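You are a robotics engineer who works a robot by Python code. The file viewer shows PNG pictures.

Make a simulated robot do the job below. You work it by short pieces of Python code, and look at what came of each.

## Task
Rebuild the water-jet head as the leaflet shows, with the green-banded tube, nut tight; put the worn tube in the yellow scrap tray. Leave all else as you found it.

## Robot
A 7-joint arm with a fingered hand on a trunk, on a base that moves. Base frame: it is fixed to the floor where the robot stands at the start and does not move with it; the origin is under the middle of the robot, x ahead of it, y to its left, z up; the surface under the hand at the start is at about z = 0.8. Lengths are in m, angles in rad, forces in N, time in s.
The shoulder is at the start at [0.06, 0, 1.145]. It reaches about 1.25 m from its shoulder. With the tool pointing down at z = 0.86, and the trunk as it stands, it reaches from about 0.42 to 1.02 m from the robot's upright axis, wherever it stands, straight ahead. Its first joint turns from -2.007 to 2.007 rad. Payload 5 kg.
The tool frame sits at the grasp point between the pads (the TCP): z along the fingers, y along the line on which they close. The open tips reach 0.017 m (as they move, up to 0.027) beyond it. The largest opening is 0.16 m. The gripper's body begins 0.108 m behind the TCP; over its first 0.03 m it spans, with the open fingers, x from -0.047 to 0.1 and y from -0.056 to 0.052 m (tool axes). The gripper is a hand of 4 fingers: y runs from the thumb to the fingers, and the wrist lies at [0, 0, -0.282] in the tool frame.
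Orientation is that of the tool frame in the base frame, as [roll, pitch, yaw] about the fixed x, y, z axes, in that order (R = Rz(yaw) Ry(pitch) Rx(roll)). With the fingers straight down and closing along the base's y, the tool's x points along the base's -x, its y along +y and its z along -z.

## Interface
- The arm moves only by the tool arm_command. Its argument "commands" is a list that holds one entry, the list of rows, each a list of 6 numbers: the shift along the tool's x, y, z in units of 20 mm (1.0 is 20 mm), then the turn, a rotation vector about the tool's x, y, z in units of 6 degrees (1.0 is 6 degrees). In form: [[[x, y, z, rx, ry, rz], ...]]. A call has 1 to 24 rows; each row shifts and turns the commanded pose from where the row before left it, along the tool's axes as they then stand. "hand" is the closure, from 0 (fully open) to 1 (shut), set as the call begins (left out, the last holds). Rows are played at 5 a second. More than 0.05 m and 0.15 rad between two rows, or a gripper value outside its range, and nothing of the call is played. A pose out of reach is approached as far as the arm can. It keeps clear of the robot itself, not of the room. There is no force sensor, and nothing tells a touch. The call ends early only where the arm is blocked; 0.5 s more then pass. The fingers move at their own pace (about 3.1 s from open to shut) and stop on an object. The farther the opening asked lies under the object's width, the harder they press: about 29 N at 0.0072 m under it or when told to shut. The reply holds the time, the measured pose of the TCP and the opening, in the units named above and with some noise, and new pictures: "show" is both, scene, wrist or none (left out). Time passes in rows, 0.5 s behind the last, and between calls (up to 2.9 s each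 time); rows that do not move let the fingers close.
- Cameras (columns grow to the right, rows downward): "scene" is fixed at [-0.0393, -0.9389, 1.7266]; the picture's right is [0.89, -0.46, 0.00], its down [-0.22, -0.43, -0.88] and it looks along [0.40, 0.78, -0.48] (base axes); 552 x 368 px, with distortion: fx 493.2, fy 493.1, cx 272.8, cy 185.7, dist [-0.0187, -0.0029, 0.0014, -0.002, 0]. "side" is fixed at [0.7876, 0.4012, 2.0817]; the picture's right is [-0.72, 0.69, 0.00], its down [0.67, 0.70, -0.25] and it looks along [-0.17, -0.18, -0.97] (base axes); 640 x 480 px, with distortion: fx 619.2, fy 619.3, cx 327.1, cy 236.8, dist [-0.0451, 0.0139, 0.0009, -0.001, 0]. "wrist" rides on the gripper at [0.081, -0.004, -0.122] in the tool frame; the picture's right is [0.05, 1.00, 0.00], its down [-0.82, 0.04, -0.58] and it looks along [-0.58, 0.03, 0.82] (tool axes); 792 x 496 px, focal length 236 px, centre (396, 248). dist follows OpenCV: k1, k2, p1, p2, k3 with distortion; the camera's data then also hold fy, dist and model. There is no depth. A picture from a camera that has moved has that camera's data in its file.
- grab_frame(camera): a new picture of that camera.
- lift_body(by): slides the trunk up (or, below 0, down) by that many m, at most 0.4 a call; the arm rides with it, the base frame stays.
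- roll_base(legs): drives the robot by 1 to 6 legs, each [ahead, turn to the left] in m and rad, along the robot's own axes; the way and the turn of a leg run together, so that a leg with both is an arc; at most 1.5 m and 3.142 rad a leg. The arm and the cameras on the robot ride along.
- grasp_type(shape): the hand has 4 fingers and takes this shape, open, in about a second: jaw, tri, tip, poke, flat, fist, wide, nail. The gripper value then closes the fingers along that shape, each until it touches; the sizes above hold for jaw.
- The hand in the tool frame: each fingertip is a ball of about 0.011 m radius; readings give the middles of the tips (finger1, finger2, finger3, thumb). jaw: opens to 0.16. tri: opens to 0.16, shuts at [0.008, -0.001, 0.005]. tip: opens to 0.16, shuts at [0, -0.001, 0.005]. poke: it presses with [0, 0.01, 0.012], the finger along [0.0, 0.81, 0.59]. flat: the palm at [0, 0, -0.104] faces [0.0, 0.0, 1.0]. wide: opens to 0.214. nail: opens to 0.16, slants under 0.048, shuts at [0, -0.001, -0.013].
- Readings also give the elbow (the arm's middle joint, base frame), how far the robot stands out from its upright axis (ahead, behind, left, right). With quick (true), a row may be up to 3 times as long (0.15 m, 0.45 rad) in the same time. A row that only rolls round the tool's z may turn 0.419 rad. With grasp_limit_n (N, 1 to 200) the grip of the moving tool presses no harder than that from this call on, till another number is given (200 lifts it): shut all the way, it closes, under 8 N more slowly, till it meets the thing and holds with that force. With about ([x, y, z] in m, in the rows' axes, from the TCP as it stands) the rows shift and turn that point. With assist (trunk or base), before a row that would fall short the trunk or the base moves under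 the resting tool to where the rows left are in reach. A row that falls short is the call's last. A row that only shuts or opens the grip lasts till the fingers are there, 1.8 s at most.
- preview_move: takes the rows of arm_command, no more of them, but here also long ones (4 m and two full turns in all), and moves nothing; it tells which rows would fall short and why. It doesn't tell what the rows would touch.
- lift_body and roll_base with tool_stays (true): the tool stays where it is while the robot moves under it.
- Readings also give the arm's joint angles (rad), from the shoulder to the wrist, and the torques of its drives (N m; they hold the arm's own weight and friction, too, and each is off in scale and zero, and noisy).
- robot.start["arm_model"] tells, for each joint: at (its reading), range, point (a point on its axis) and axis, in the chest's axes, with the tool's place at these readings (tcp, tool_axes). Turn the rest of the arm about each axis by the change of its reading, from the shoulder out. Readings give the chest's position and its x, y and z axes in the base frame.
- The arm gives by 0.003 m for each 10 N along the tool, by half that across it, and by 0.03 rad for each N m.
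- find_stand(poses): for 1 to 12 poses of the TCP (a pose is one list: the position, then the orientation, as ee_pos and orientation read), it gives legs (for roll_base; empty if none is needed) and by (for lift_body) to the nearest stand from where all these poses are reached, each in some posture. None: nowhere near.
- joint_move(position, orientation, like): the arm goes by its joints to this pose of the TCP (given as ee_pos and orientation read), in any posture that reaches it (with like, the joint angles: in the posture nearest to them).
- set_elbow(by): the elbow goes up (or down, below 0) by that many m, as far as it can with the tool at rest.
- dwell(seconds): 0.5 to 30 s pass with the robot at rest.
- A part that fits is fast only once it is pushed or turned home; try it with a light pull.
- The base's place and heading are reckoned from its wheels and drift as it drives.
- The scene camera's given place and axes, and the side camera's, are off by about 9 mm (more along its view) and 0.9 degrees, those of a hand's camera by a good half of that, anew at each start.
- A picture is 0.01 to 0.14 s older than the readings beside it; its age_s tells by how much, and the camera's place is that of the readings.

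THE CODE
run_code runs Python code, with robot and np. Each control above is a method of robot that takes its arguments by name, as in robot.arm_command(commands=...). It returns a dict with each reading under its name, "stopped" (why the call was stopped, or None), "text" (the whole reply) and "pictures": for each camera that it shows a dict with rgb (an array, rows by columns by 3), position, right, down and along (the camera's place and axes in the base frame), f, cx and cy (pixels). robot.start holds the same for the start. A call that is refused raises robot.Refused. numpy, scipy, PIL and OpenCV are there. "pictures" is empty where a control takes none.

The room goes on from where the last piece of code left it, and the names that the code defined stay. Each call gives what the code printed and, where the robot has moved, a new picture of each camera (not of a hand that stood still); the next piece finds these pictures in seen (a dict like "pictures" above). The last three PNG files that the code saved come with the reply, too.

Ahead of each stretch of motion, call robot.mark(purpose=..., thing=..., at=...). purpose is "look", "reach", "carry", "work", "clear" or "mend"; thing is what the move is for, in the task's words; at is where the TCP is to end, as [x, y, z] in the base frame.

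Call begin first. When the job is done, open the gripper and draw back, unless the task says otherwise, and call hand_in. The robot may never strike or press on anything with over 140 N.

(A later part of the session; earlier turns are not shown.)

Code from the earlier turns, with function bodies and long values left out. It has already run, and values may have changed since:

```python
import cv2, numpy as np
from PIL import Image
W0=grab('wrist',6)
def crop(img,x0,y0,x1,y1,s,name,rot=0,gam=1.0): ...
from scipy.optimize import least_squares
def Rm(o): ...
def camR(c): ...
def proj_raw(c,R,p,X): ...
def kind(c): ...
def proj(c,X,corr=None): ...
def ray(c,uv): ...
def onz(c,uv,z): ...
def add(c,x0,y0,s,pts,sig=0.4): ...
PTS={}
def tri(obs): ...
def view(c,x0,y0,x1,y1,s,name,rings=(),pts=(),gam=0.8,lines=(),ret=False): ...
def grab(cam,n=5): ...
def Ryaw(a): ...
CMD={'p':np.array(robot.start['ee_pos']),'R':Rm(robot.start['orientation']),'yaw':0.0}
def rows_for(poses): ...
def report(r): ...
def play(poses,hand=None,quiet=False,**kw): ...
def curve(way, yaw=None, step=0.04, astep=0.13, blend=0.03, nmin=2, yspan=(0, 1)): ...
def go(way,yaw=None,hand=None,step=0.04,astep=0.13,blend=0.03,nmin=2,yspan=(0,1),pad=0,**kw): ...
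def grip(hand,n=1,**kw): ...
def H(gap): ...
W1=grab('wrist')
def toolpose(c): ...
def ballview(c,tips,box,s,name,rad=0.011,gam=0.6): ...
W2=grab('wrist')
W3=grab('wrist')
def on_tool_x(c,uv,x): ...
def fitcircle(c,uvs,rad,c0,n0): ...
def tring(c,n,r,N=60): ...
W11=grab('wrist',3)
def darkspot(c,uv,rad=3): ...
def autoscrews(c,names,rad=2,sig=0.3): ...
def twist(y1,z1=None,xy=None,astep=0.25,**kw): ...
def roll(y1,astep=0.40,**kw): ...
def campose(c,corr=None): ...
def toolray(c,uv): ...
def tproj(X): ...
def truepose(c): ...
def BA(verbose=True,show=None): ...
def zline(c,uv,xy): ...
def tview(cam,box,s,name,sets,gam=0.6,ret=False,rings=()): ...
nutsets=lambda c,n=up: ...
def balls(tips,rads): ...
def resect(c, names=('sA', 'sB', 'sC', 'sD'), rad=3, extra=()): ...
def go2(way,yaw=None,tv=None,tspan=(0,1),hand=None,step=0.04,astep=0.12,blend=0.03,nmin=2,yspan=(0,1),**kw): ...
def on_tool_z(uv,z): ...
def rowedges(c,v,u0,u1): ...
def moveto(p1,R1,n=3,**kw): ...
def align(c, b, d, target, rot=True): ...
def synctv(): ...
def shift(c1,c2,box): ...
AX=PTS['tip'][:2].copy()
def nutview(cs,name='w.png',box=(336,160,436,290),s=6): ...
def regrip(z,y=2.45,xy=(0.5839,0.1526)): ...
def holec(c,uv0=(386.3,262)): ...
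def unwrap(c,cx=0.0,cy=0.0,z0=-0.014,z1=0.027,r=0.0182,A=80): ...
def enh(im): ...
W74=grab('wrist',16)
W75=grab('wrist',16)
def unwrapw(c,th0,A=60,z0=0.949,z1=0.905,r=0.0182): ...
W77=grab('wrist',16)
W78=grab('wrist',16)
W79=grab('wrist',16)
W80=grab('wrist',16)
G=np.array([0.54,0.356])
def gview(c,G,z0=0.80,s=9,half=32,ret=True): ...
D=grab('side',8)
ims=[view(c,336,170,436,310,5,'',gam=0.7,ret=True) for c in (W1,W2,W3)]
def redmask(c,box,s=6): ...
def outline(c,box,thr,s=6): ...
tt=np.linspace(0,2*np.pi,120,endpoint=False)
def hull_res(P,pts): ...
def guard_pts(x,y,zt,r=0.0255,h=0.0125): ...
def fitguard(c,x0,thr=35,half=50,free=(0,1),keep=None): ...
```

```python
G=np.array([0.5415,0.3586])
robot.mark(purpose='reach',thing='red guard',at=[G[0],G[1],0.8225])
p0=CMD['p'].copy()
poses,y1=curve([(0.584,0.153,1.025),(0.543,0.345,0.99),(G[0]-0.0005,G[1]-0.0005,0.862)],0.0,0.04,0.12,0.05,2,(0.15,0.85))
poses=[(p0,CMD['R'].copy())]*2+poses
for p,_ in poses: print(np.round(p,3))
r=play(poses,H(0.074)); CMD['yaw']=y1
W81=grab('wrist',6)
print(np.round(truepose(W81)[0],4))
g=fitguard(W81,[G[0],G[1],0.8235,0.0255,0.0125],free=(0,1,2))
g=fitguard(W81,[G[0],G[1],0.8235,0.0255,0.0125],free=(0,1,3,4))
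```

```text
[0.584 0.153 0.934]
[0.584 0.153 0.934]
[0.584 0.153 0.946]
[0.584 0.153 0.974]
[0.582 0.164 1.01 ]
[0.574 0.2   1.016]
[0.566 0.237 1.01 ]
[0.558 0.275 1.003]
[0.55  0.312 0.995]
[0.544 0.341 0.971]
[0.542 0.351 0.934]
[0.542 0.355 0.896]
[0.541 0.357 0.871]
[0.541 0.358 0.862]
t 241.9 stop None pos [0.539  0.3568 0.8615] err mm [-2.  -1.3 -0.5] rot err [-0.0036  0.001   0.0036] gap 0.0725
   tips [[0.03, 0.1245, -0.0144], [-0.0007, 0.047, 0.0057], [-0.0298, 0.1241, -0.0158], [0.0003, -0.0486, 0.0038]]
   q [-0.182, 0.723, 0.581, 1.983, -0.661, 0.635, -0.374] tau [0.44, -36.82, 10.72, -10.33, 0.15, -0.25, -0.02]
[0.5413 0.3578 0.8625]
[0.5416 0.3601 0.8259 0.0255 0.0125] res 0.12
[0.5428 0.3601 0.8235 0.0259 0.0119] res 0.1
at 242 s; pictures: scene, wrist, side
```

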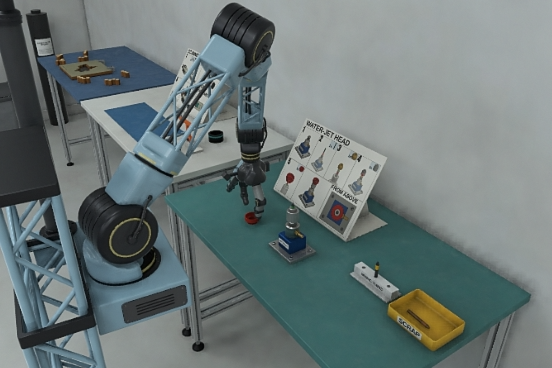

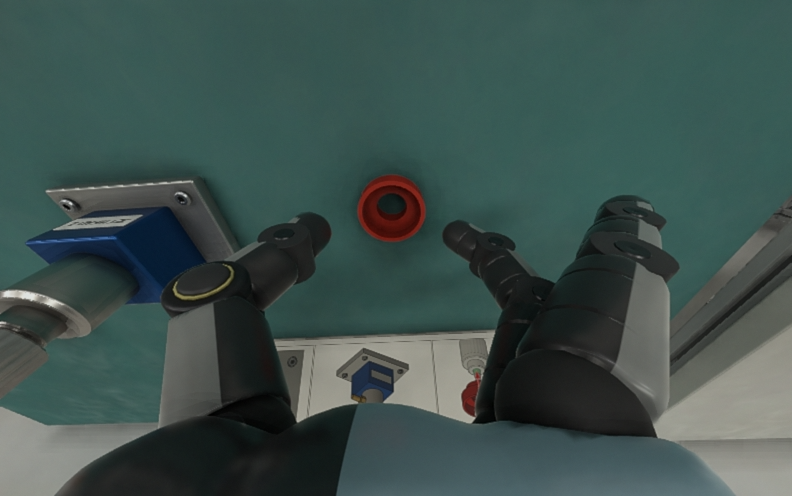

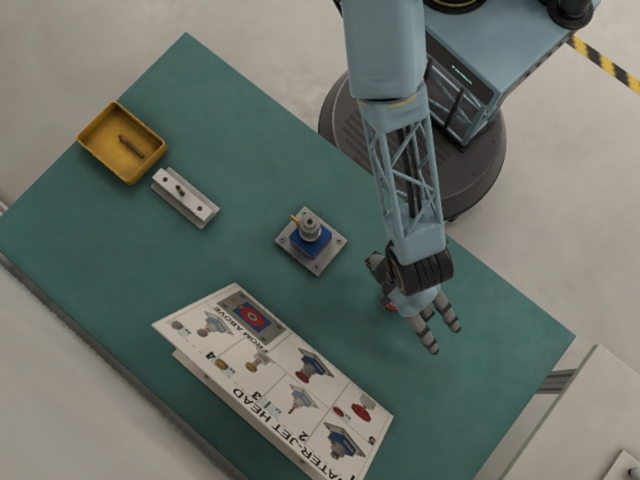

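```python
r=go([(0.5419,0.3603,0.8235)],step=0.016)
W82=grab('wrist',6)
p,R=truepose(W82); print(np.round(p,4))
g=fitguard(W82,[G[0],G[1],0.8235,0.0255,0.0125],free=(0,1,2),half=55); print('rel',np.round(R.T@(g[:3]-p),4))
view(W82,296,170,476,320,5,'w.png',gam=0.7)
```

```text
t 243.0 stop None pos [0.54   0.3606 0.8248] err mm [-1.9  0.3  1.3] rot err [-0.0036  0.001   0.0036] gap 0.0725
   tips [[0.03, 0.1245, -0.0144], [-0.0007, 0.047, 0.0057], [-0.0298, 0.1241, -0.0158], [0.0003, -0.0486, 0.0038]]
   q [-0.227, 0.778, 0.529, 1.972, -0.703, 0.583, -0.337] tau [0.65, -38.59, 10.38, -9.26, 0.07, -0.37, 0.01]
[0.5407 0.3609 0.8246]
[0.5412 0.3597 0.8248 0.0255 0.0125] res 0.16
rel [-0.0005 -0.0012 -0.0002]
at 243 s; pictures: scene, wrist, side, w.png
```

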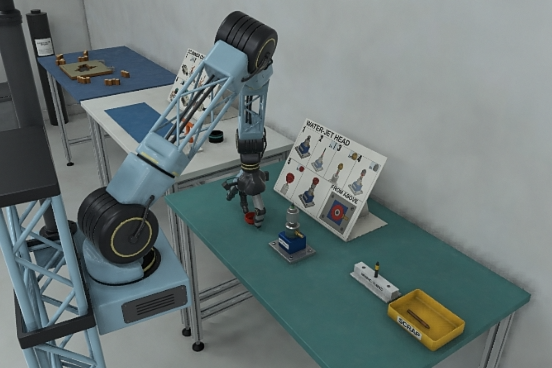

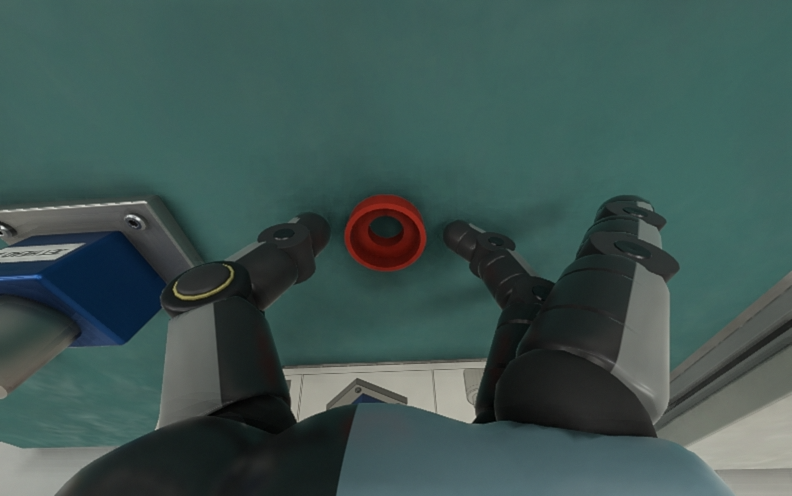

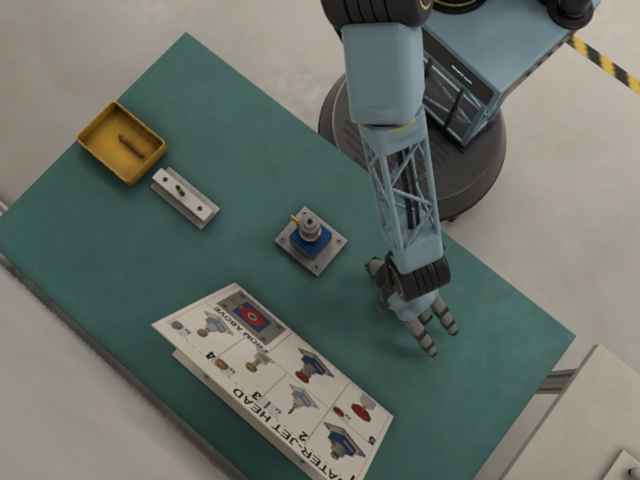

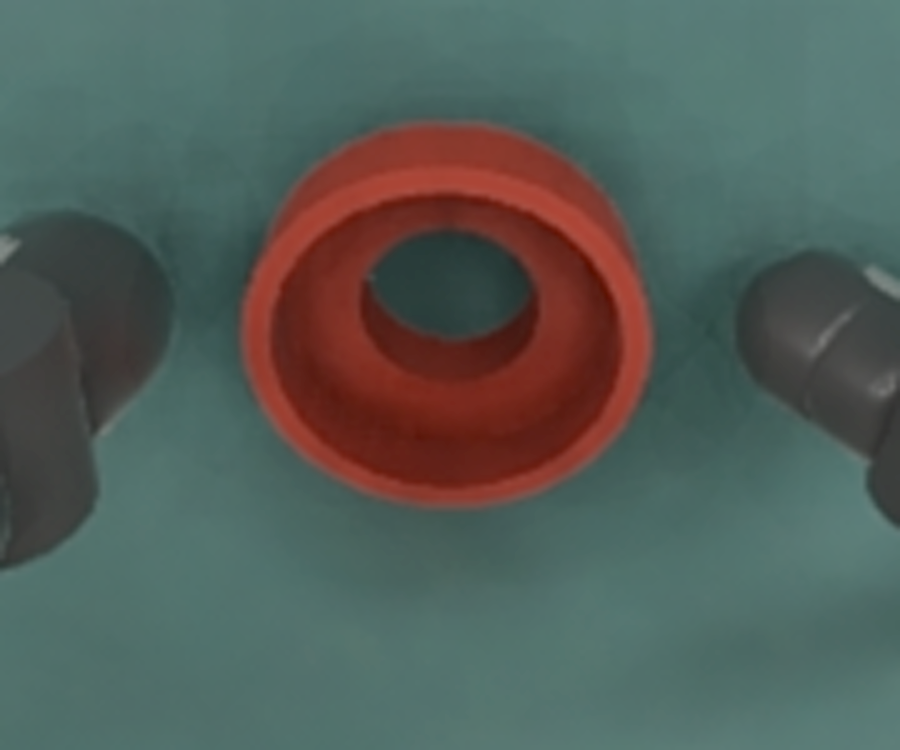

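```python
p1=np.array([0.5422,0.3598,0.8220])
r=play([(p1,CMD['R'].copy())]*2,1.0)
W83=grab('wrist',6)
p,R=truepose(W83); print(np.round(p,4))
view(W83,296,170,476,320,5,'w.png',gam=0.7)
```

```text
t 243.9 stop None pos [0.54   0.3597 0.824 ] err mm [-2.2 -0.1  2. ] rot err [-0.0036  0.001   0.0036] gap 0.0556
   tips [[0.03, 0.1245, -0.0144], [-0.0002, 0.0383, 0.0057], [-0.0298, 0.1241, -0.0158], [-0.0004, -0.0414, 0.0042]]
   q [-0.227, 0.782, 0.527, 1.97, -0.705, 0.583, -0.337] tau [0.37, -38.48, 10.45, -9.14, 0.17, -0.28, -0.02]
[0.5411 0.3592 0.8231]
at 244 s; pictures: scene, wrist, side, w.png
```

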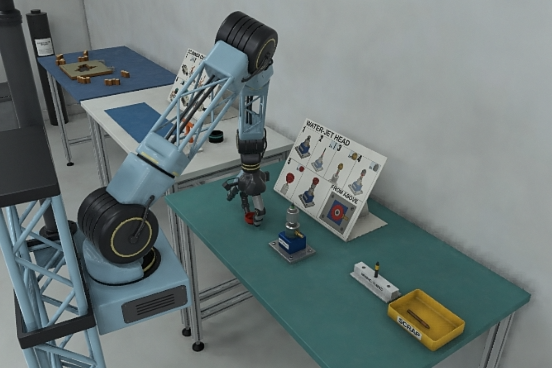

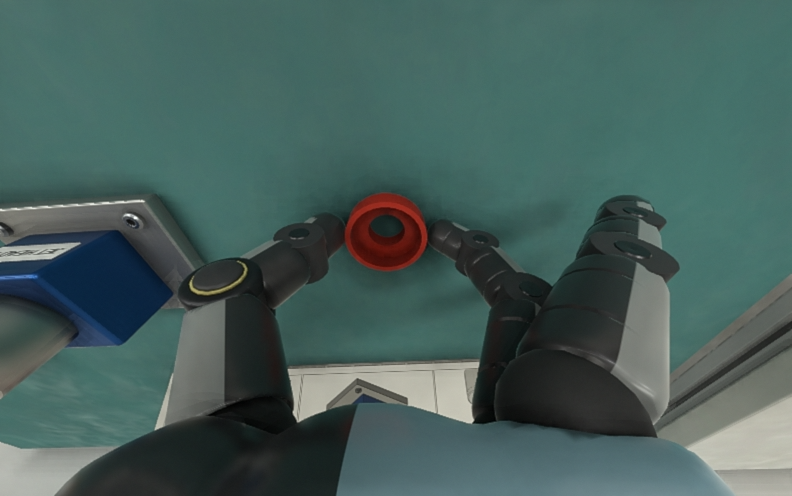

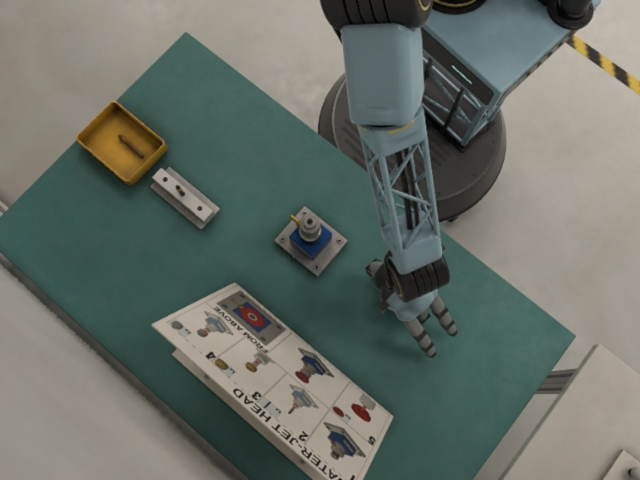

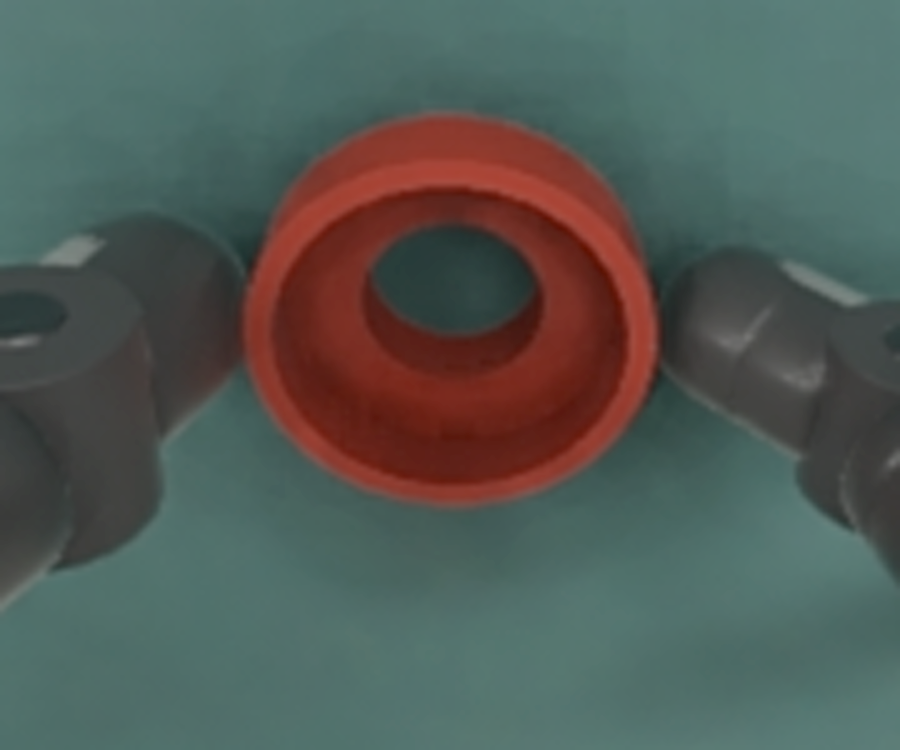

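```python
W84=grab('wrist',6)
def tfit(c,x0,free,thr=35,half=55):
    # guard pose in the tool frame: x,y,z(top), tilt a (about y), tilt b (about x)
    u,v=tproj(np.array([[x0[0],x0[1],x0[2]+0.006]]))[0].astype(int); o=outline(c,(u-half,v-half,u+half,v+half),thr)[::4]
    def pts(x):
        d=np.array([x[3]*50,x[4]*50,1.]); d/=np.linalg.norm(d); return np.vstack([tring(x[:3]+d*h,-d,0.0255,120) for h in (0,0.0125)])
    def f(d):
        x=np.array(x0,float); x[list(free)]+=d; return hull_res(tproj(pts(x)),o)
    s=least_squares(f,np.zeros(len(free)),loss='soft_l1',f_scale=0.3,x_scale=1e-3,jac=lambda d:np.stack([(f(d+1e-4*e)-f(d-1e-4*e))/2e-4 for e in np.eye(len(free))],1))
    x=np.array(x0,float); x[list(free)]+=s.x; print(np.round(x[:3],4),'tilt deg',np.round(np.degrees(x[3:]*50),1),'res',np.round(np.median(np.abs(s.fun)),2)); return x
tfit(W82,[0,0,-0.001,0,0],(0,1,2,3)); tfit(W84,[0,0,-0.001,0,0],(0,1,2,3)); tfit(W84,[0,0,-0.001,0,0],(0,1,2))
view(W84,296,170,476,320,5,'w.png',gam=0.7)
```

```text
[-0.0004 -0.0012 -0.0004] tilt deg [0.5 0. ] res 0.15
[ 0.0011 -0.0007 -0.0017] tilt deg [0.7 0. ] res 0.17
[ 0.001  -0.0007 -0.0015] tilt deg [0. 0.] res 0.19
at 244 s; pictures: w.png
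```

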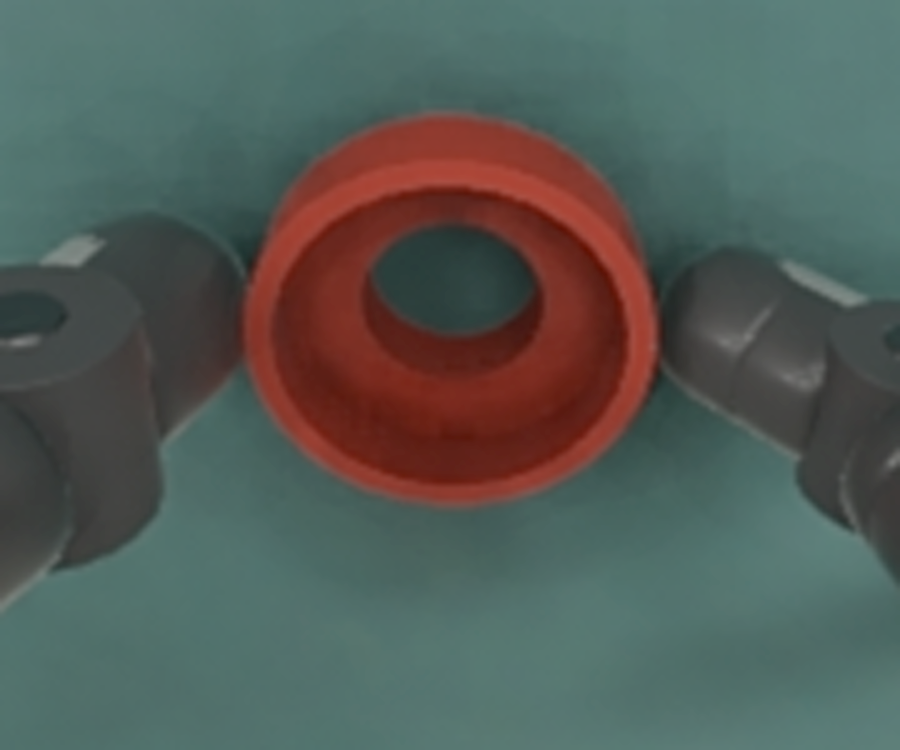

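```python
r=grip(1.0,1)
W84=grab('wrist',6); x=tfit(W84,[0,0,-0.001,0,0],(0,1,2,3))
ok=0.043<r['finger_gap']<0.053 and abs(x[0])<0.003 and abs(x[2]+0.0015)<0.003 and abs(x[3]*50)<0.08
print(ok)
if ok:
    robot.mark(purpose='carry',thing='red guard onto the nut',at=[AX[0],AX[1],0.969])
    r=go([(0.545,0.345,0.99),(0.5835,0.158,1.035),(0.5838,0.1528,0.985)],step=0.035,blend=0.04)
    W85=grab('wrist',6); resect(W85,('sA','sB')); x=tfit(W85,[0,0,-0.001,0,0],(0,1,2,3),thr=45)
    view(W85,296,130,476,320,5,'w.png',gam=0.7,pts=[PTS[k] for k in ('sA','sB','sC','sD','tip')])
```

```text
t 244.7 stop None pos [0.54   0.3597 0.824 ] err mm [-2.2 -0.1  2. ] rot err [-0.0036  0.001   0.0036] gap 0.0459
   tips [[0.0302, 0.1168, -0.0068], [0.0001, 0.0325, 0.0058], [-0.0299, 0.1161, -0.0078], [-0.0001, -0.0355, 0.0037]]
   q [-0.227, 0.782, 0.527, 1.97, -0.705, 0.581, -0.337] tau [0.48, -37.84, 10.6, -9.44, 0.17, -0.27, -0.04]
[ 0.0007 -0.0004 -0.0019] tilt deg [-0.7  0. ] res 0.14
True
t 248.0 stop None pos [0.5835 0.1522 0.9863] err mm [-0.3 -0.6  1.3] rot err [-0.0036  0.001   0.0036] gap 0.046
   tips [[0.0298, 0.0946, 0.0058], [0.0001, 0.0325, 0.0058], [-0.0297, 0.0946, 0.0051], [0.0, -0.0352, 0.0026]]
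   q [0.333, 0.466, 0.747, 2.084, -0.463, 0.761, -0.869] tau [0.23, -28.73, 8.92, -12.04, 0.12, -0.27, -0.02]
resect rms px 0.14 TCP [0.584  0.1529 0.9851] tilt [-0.0011 -0.0041] cmd [0.5838 0.1528 0.985 ]
[ 0.0001 -0.0003  0.0002] tilt deg [-2.9  0. ] res 0.23
at 248 s; pictures: scene, wrist, side, w.png
```

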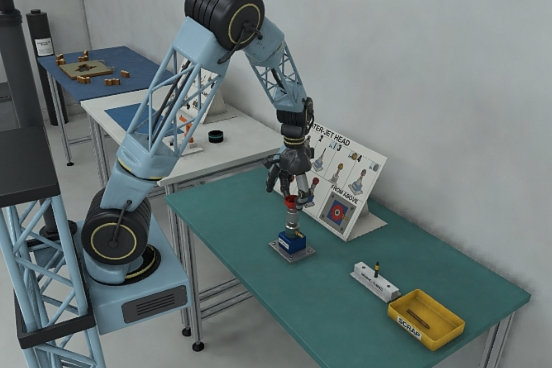

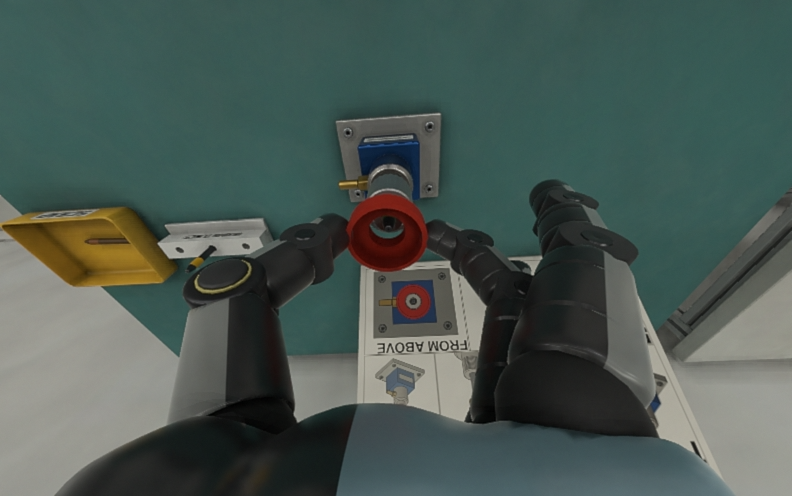

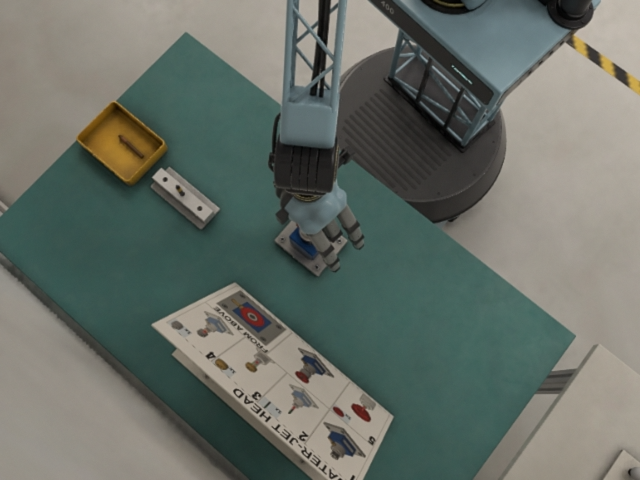

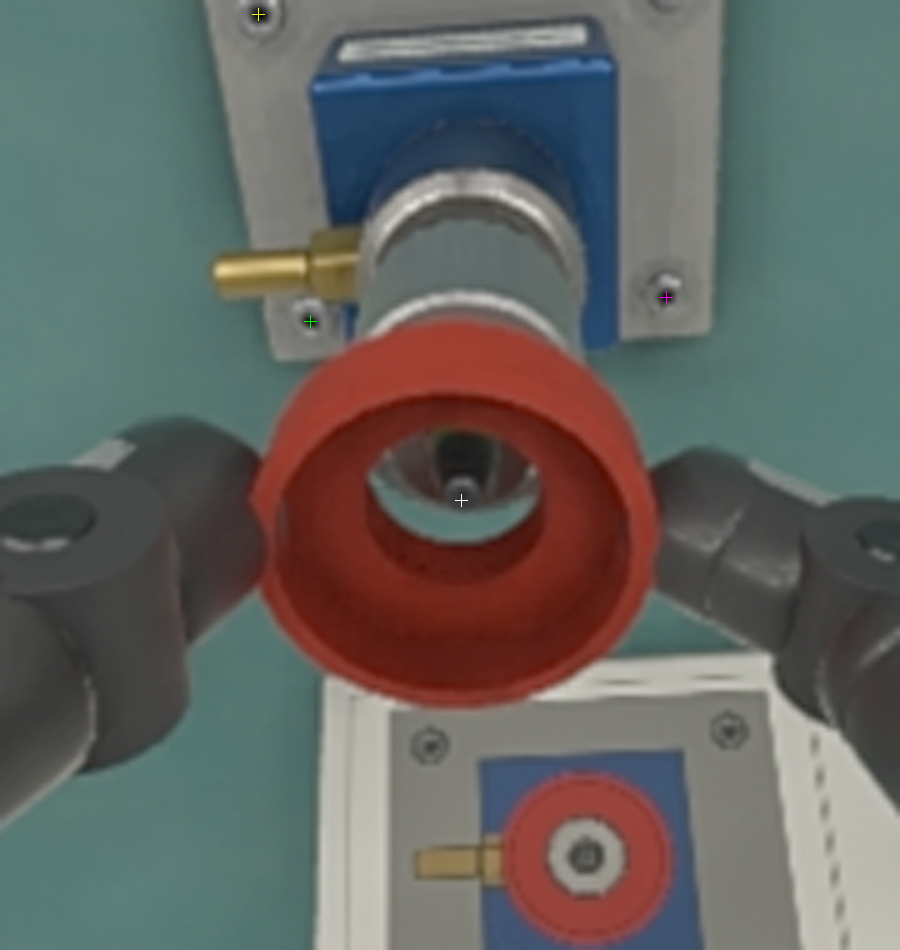

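```python
W85=grab('wrist',12); resect(W85,('sA','sB','sC','sD'))
box=np.array([338,185,438,285])
def gsets(c,d):
    c=np.array(c); d=np.array(d,float); d/=np.linalg.norm(d)
    return [tring(c,-d,0.0255),tring(c,-d,0.022),tring(c+d*0.0125,-d,0.0255),tring(c+d*0.0135,-d,0.012),tring(c+d*0.023,-d,0.012)]
a=tview(W84,box,7,'',gsets([0.0007,-0.0004,-0.0017],[0,0,1]),gam=0.7,ret=True)
b=tview(W85,box,7,'',gsets([0.0007,-0.0004,-0.0017],[0,0,1]),gam=0.7,ret=True)
Image.fromarray(np.hstack([a,b])).save('w.png')
view(W85,358,155,418,245,11,'w2.png',gam=0.7,pts=[PTS['tip']],rings=[(AX[0],AX[1],0.9475,0.0175),(AX[0],AX[1],0.9115,0.018),(AX[0],AX[1],0.892,0.0215)])
```

```text
resect rms px 0.11 TCP [0.584  0.1529 0.9853] tilt [-0.0011 -0.0039] cmd [0.5838 0.1528 0.985 ]
at 248 s; pictures: w.png, w2.png
```

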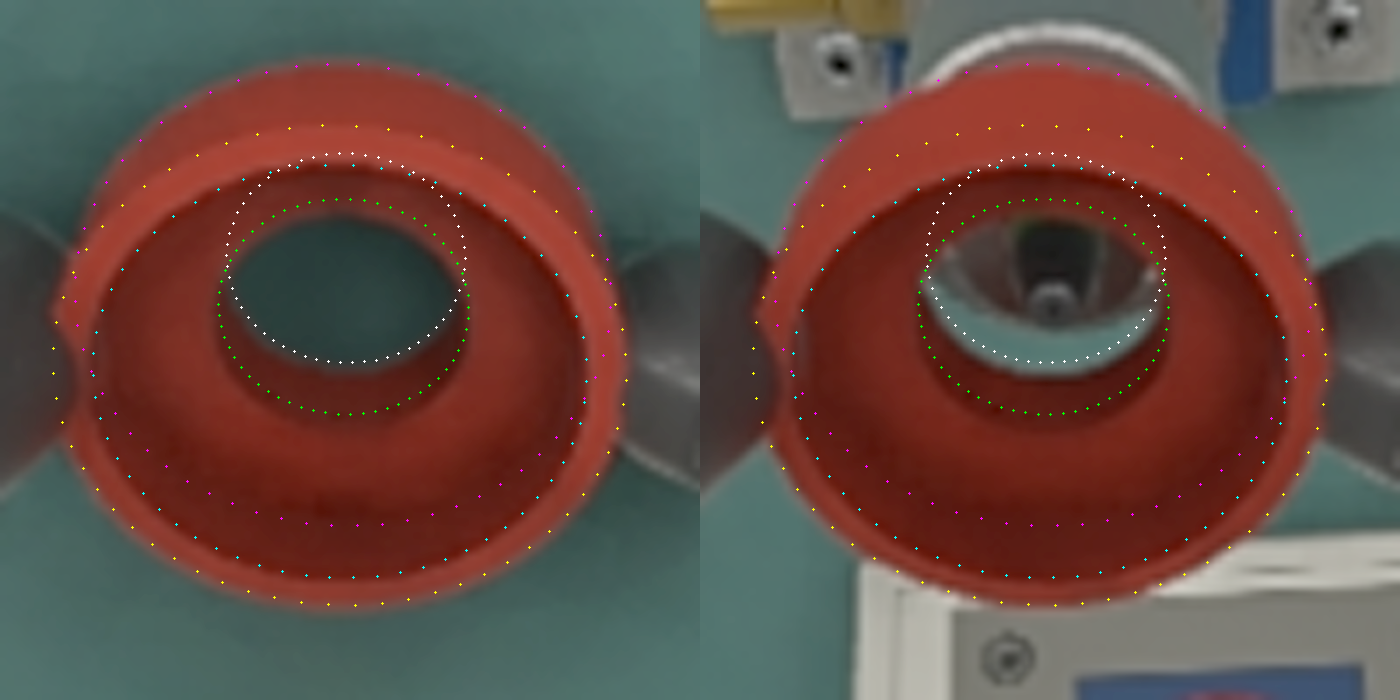

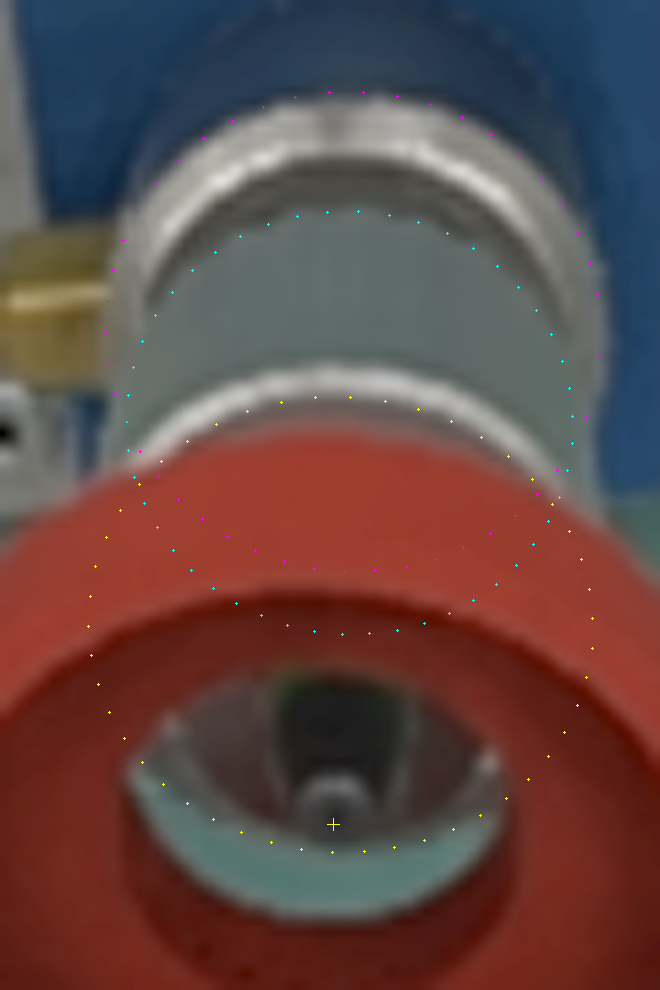

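```python
r=go([(0.5841,0.1534,0.981),(0.5841,0.1534,0.9725)],step=0.005,blend=0.002)
W86=grab('wrist',8); resect(W86,('sA','sB','sC','sD'))
a=tview(W85,box,7,'',gsets([0.0007,-0.0004,-0.0017],[0,0,1]),gam=0.7,ret=True)
b=tview(W86,box,7,'',gsets([0.0007,-0.0004,-0.0017],[0,0,1]),gam=0.7,ret=True)
Image.fromarray(np.hstack([a,b])).save('w.png')
```

```text
t 249.3 stop None pos [0.5846 0.1539 0.9737] err mm [0.5 0.5 1.2] rot err [-0.0036  0.001   0.0036] gap 0.046
   tips [[0.0298, 0.0946, 0.0058], [0.0001, 0.0325, 0.0058], [-0.0297, 0.0946, 0.0051], [0.0, -0.0352, 0.0026]]
   q [0.314, 0.487, 0.726, 2.089, -0.485, 0.738, -0.85] tau [0.46, -29.16, 9.06, -12.05, 0.13, -0.38, -0.04]
resect rms px 0.07 TCP [0.5848 0.154  0.9724] tilt [ 0.0006 -0.0056] cmd [0.5841 0.1534 0.9725]
at 249 s; pictures: scene, wrist, side, w.png
```

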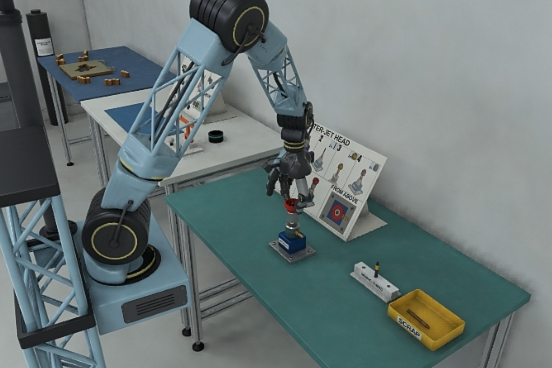

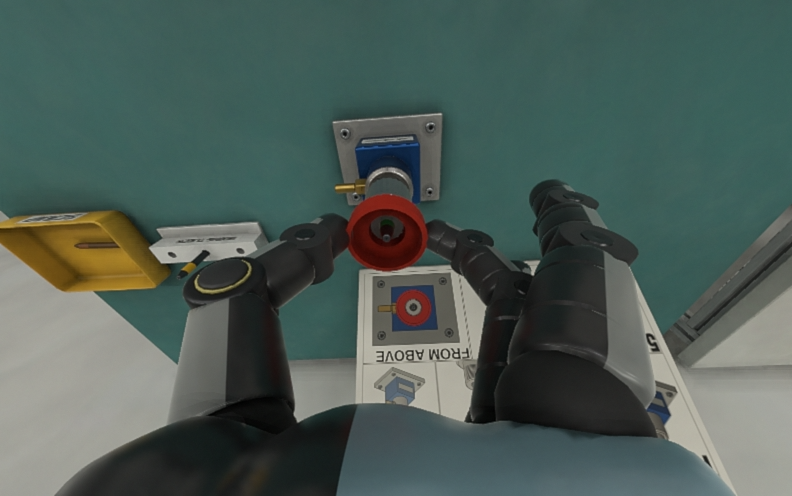

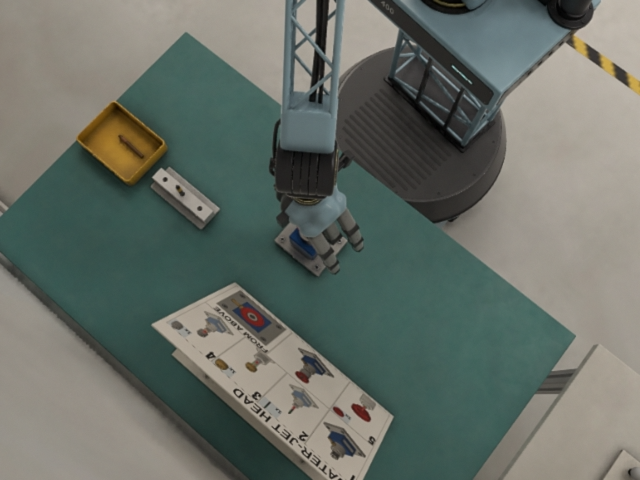

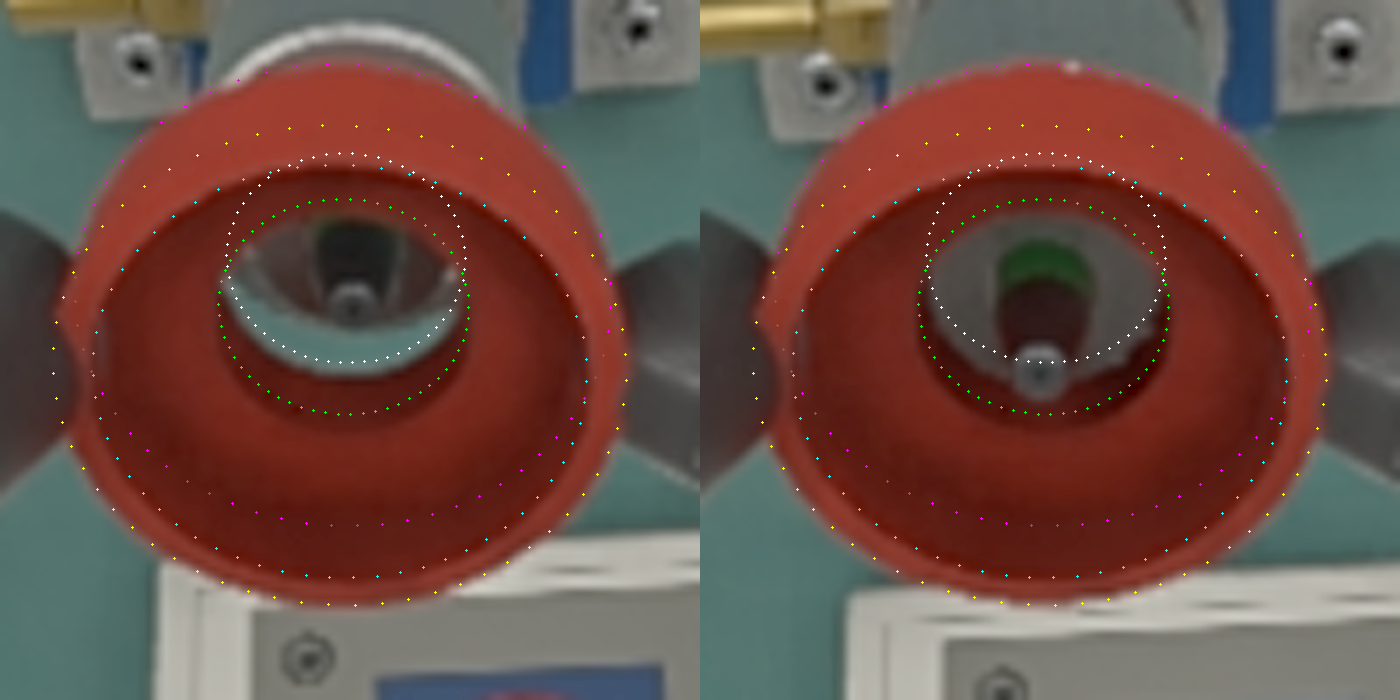

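```python
robot.mark(purpose='work',thing='press the red guard home on the nut',at=[AX[0],AX[1],0.968])
r=go([(0.5839,0.1531,0.962)],step=0.004)
W87=grab('wrist',8); resect(W87,('sA','sB','sC','sD'))
def cmpg(cs,name='w.png',s=5):
    Image.fromarray(np.hstack([tview(c,np.array([338,170,438,290]),s,'',gsets([0.0007,-0.0004,-0.0017],[0,0,1])[:2],gam=0.7,ret=True) for c in cs])).save(name)
cmpg([W3,W86,W87])
fitguard(W87,[AX[0],AX[1],0.9705,0.0255,0.0125],half=52,free=(2,),thr=45); fitguard(W3,[AX[0],AX[1],0.9705,0.0255,0.0125],half=52,free=(2,),thr=45)
```

```text
t 250.1 stop None pos [0.5835 0.153  0.9685] err mm [-0.4 -0.1  6.5] rot err [-0.0036 -0.001   0.0066] gap 0.0459
   tips [[0.0298, 0.0946, 0.0058], [0.0001, 0.0316, 0.0047], [-0.0297, 0.0946, 0.0051], [0.0, -0.0352, 0.0026]]
   q [0.309, 0.492, 0.719, 2.094, -0.494, 0.726, -0.845] tau [0.22, -21.12, 5.12, -6.81, 0.14, -0.27, 0.0]
resect rms px 0.1 TCP [0.5838 0.1536 0.9688] tilt [ 0.0052 -0.0043] cmd [0.5839 0.1531 0.962 ]
[0.5841 0.1532 0.9701 0.0255 0.0125] res 0.32
[0.5841 0.1532 0.9708 0.0255 0.0125] res 0.33
at 250 s; pictures: scene, wrist, side, w.png
```

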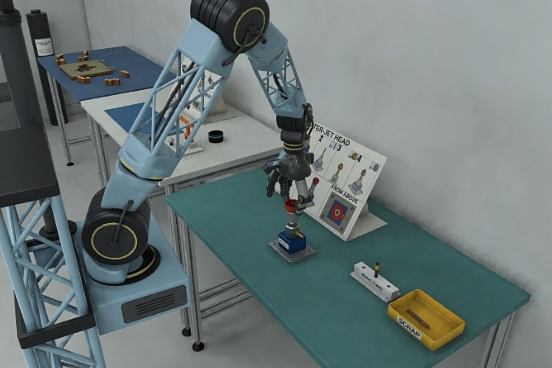

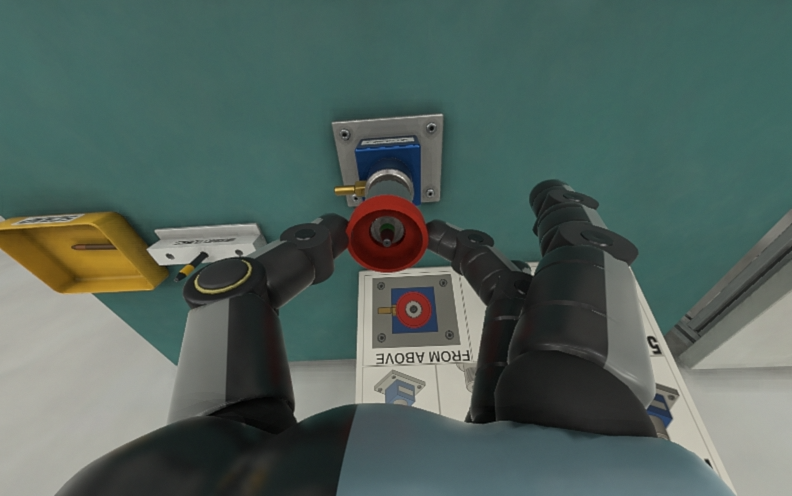

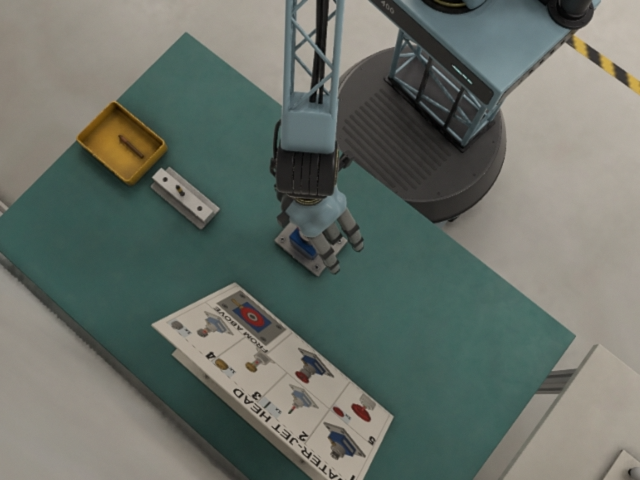

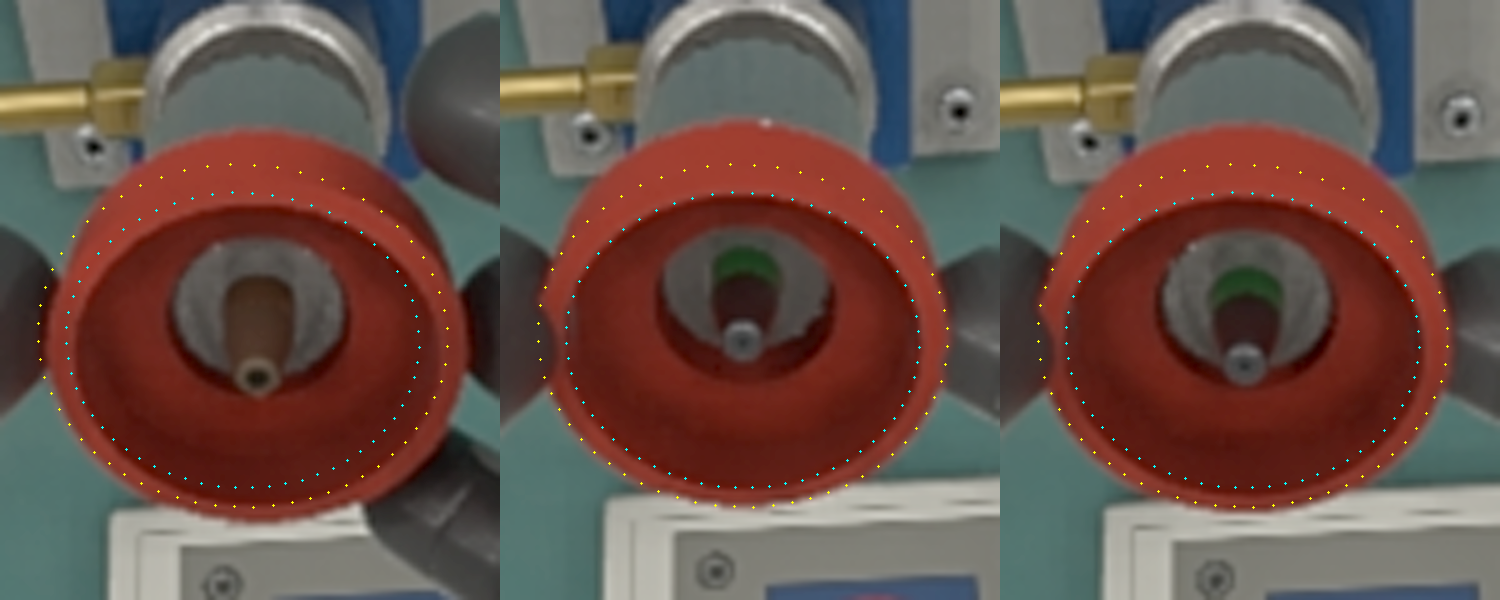

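```python
def prof(c,u0):
    im=c['rgb'].astype(np.float32); vs=np.arange(190,280,0.25)
    P=np.stack([cv2.remap(im,np.full((len(vs),1),u0+du-0.5,np.float32),(vs[:,None]-0.5).astype(np.float32),cv2.INTER_CUBIC)[:,0] for du in (-1,0,1)]).mean(0)
    return vs,P
ims=[]
for c,u0,v0 in ((W2,388.7,233.0),(W3,389.7,232.0),(W87,387.0,230.3)):
    M=np.array([[1/14,0,u0-0.5-250/14],[0,1/14,v0-0.5-300/14]],np.float32)
    im=cv2.warpAffine(c['rgb'],M,(500,600),flags=cv2.INTER_CUBIC|cv2.WARP_INVERSE_MAP); im=(255*(im/255.)**0.6).astype(np.uint8)
    for y in range(0,600,50): im[y,::6]=(255,255,0)
    ims.append(im)
Image.fromarray(np.hstack(ims)).save('w.png')
```

```text
at 250 s; pictures: w.png
```

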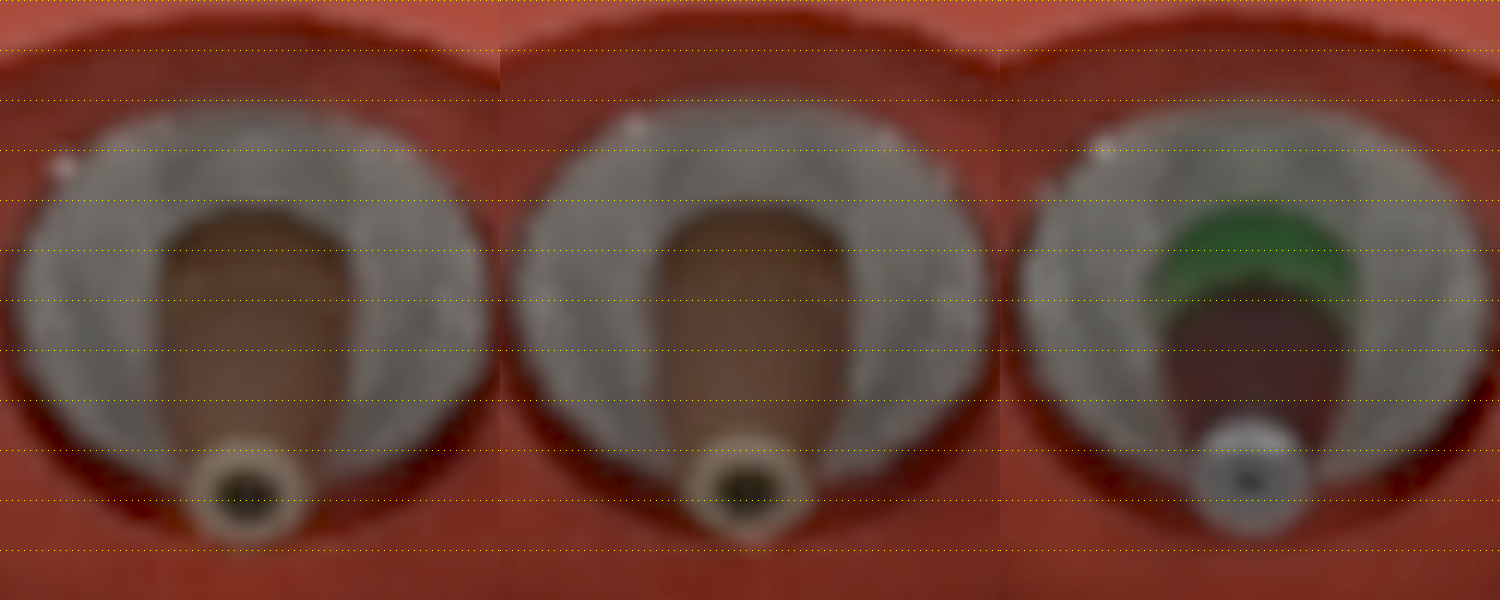

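```python
def radprof(c,z,r0,r1,ch,A=25):
    # mean radial profile, on the side facing the camera, in the plane z
    R_,pc=campose(c,None); az=np.arctan2(pc[1]-AX[1],pc[0]-AX[0])
    th=az+np.radians(np.linspace(-A,A,41)); rr=np.arange(r0,r1,0.00002)
    T,Rr=np.meshgrid(th,rr); X=np.stack([AX[0]+Rr*np.cos(T),AX[1]+Rr*np.sin(T),z+0*T],-1).reshape(-1,3)
    uv=(proj(c,X)-0.5).reshape(T.shape+(2,)).astype(np.float32)
    im=cv2.remap(c['rgb'].astype(np.float32)@np.array(ch,np.float32),uv[...,0],uv[...,1],cv2.INTER_CUBIC)
    return rr,im.mean(1)
def edge(c,z,r0,r1,ch,sign,A=25):
    rr,p=radprof(c,z,r0,r1,ch,A); from scipy.ndimage import gaussian_filter1d as gf
    d=sign*np.gradient(gf(p,12,mode='nearest')); k=np.argmax(d); m=(d>0.5*d[k])&(np.abs(np.arange(len(d))-k)<60)
    return 1000*np.sum(rr[m]*(d[m]-0.5*d[k]))/np.sum(d[m]-0.5*d[k])
g3=[1/3.]*3
import copy
for nm,names in (('W2',('sA','sB','sC','sD')),('W3',('sA','sB','sD')),('W87',('sA','sB','sC','sD'))):
    c=globals()[nm]; resect(c,names)
    print(nm,'collar',round(edge(c,0.892,0.0195,0.0245,g3,-1),2),'nut bottom',round(edge(c,0.9115,0.0165,0.020,g3,-1),2),'hole',round(edge(c,0.9565,0.0035,0.007,[0.3,0,0.7],1),2),'rim in',round(edge(c,0.9705,0.020,0.024,[1,0,0],1),2))
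for nm in ('W13','W67','W68','W69','W70','W71','W72','W73'):
    c=globals()[nm]; resect(c,('sD','sC','sA'))
    print(nm,'collar',round(edge(c,0.892,0.0195,0.0245,g3,-1,18),2),'nut bottom',round(edge(c,0.9115,0.0145,0.0195,g3,-1),2),'shoulder',round(edge(c,0.9475,0.0135,0.021,g3,-1),2),'hole',round(edge(c,0.9565,0.001,0.007,[0.3,0,0.7],1,50),2))
```

```text
resect rms px 0.08 TCP [0.5835 0.1526 0.9657] tilt [ 0.0009 -0.0036] cmd [0.5839 0.1531 0.962 ]
W2 collar 20.98 nut bottom 18.28 hole 5.45 rim in 22.49
resect rms px 0.08 TCP [0.5844 0.1519 0.9668] tilt [ 0.0018 -0.0026] cmd [0.5839 0.1531 0.962 ]
W3 collar 20.82 nut bottom 18.11 hole 4.94 rim in 22.08
resect rms px 0.1 TCP [0.5838 0.1536 0.9688] tilt [ 0.0052 -0.0043] cmd [0.5839 0.1531 0.962 ]
W87 collar 21.07 nut bottom 18.31 hole 5.38 rim in 22.49
resect rms px 0.07 TCP [0.5834 0.1549 0.9304] tilt [-0.0042 -0.0055] cmd [0.5839 0.1531 0.962 ]
W13 collar 21.12 nut bottom 17.8 shoulder 19.54 hole 5.05
resect rms px 0.05 TCP [0.5835 0.153  0.941 ] tilt [-0.0027  0.0046] cmd [0.5839 0.1531 0.962 ]
W67 collar 21.28 nut bottom 16.46 shoulder 17.21 hole 1.71
resect rms px 0.04 TCP [0.584  0.1539 0.9387] tilt [-0.0021 -0.0041] cmd [0.5839 0.1531 0.962 ]
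W68 collar 21.25 nut bottom 16.83 shoulder 18.03 hole 2.77
resect rms px 0.06 TCP [0.5844 0.1539 0.9366] tilt [-0.0023  0.0013] cmd [0.5839 0.1531 0.962 ]
W69 collar 21.45 nut bottom 17.08 shoulder 18.35 hole 3.2
resect rms px 0.06 TCP [0.5849 0.1539 0.9363] tilt [-0.0067  0.0016] cmd [0.5839 0.1531 0.962 ]
W70 collar 21.39 nut bottom 17.57 shoulder 19.07 hole 4.01
resect rms px 0.04 TCP [0.5833 0.1531 0.9357] tilt [-0.0001  0.0004] cmd [0.5839 0.1531 0.962 ]
W71 collar 21.05 nut bottom 17.19 shoulder 18.58 hole 3.76
resect rms px 0.05 TCP [0.5834 0.1533 0.9338] tilt [0.0021 0.0006] cmd [0.5839 0.1531 0.962 ]
W72 collar 21.27 nut bottom 17.89 shoulder 19.64 hole 5.07
resect rms px 0.04 TCP [0.5839 0.1536 0.9343] tilt [-0.0023  0.004 ] cmd [0.5839 0.1531 0.962 ]
W73 collar 21.4 nut bottom 18.08 shoulder 19.91 hole 5.19
at 250 s; pictures: none, as the robot has not moved
```

```python
robot.mark(purpose='work',thing='try the red guard with a light pull',at=[AX[0],AX[1],0.970])
r=go([(0.5839,0.1531,0.9728)],step=0.005)
W88=grab('wrist',8); resect(W88,('sA','sB','sC','sD'))
for nm in ('W87','W88'):
    c=globals()[nm]
    print(nm,'collar',round(edge(c,0.892,0.0195,0.0245,g3,-1),2),'hole',round(edge(c,0.9565,0.0035,0.007,[0.3,0,0.7],1),2),'rim in',round(edge(c,0.9705,0.018,0.024,[1,0,0],1),2))
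cmpg([W3,W87,W88])
```

```text
t 251.0 stop None pos [0.5829 0.1524 0.9716] err mm [-1.  -0.7 -1.2] rot err [-0.0006  0.001   0.0036] gap 0.0455
   tips [[0.0298, 0.0946, 0.0058], [-0.0003, 0.0319, 0.0056], [-0.0297, 0.0946, 0.0051], [0.0, -0.0352, 0.0026]]
   q [0.314, 0.487, 0.724, 2.094, -0.485, 0.731, -0.852] tau [1.73, -31.92, 9.11, -12.18, 0.11, 0.94, -0.05]
resect rms px 0.08 TCP [0.5839 0.1533 0.9697] tilt [ 0.0015 -0.0037] cmd [0.5839 0.1531 0.9728]
W87 collar 21.07 hole 5.38 rim in 22.49
W88 collar 21.05 hole 5.49 rim in 22.55
at 251 s; pictures: scene, wrist, side, w.png
```

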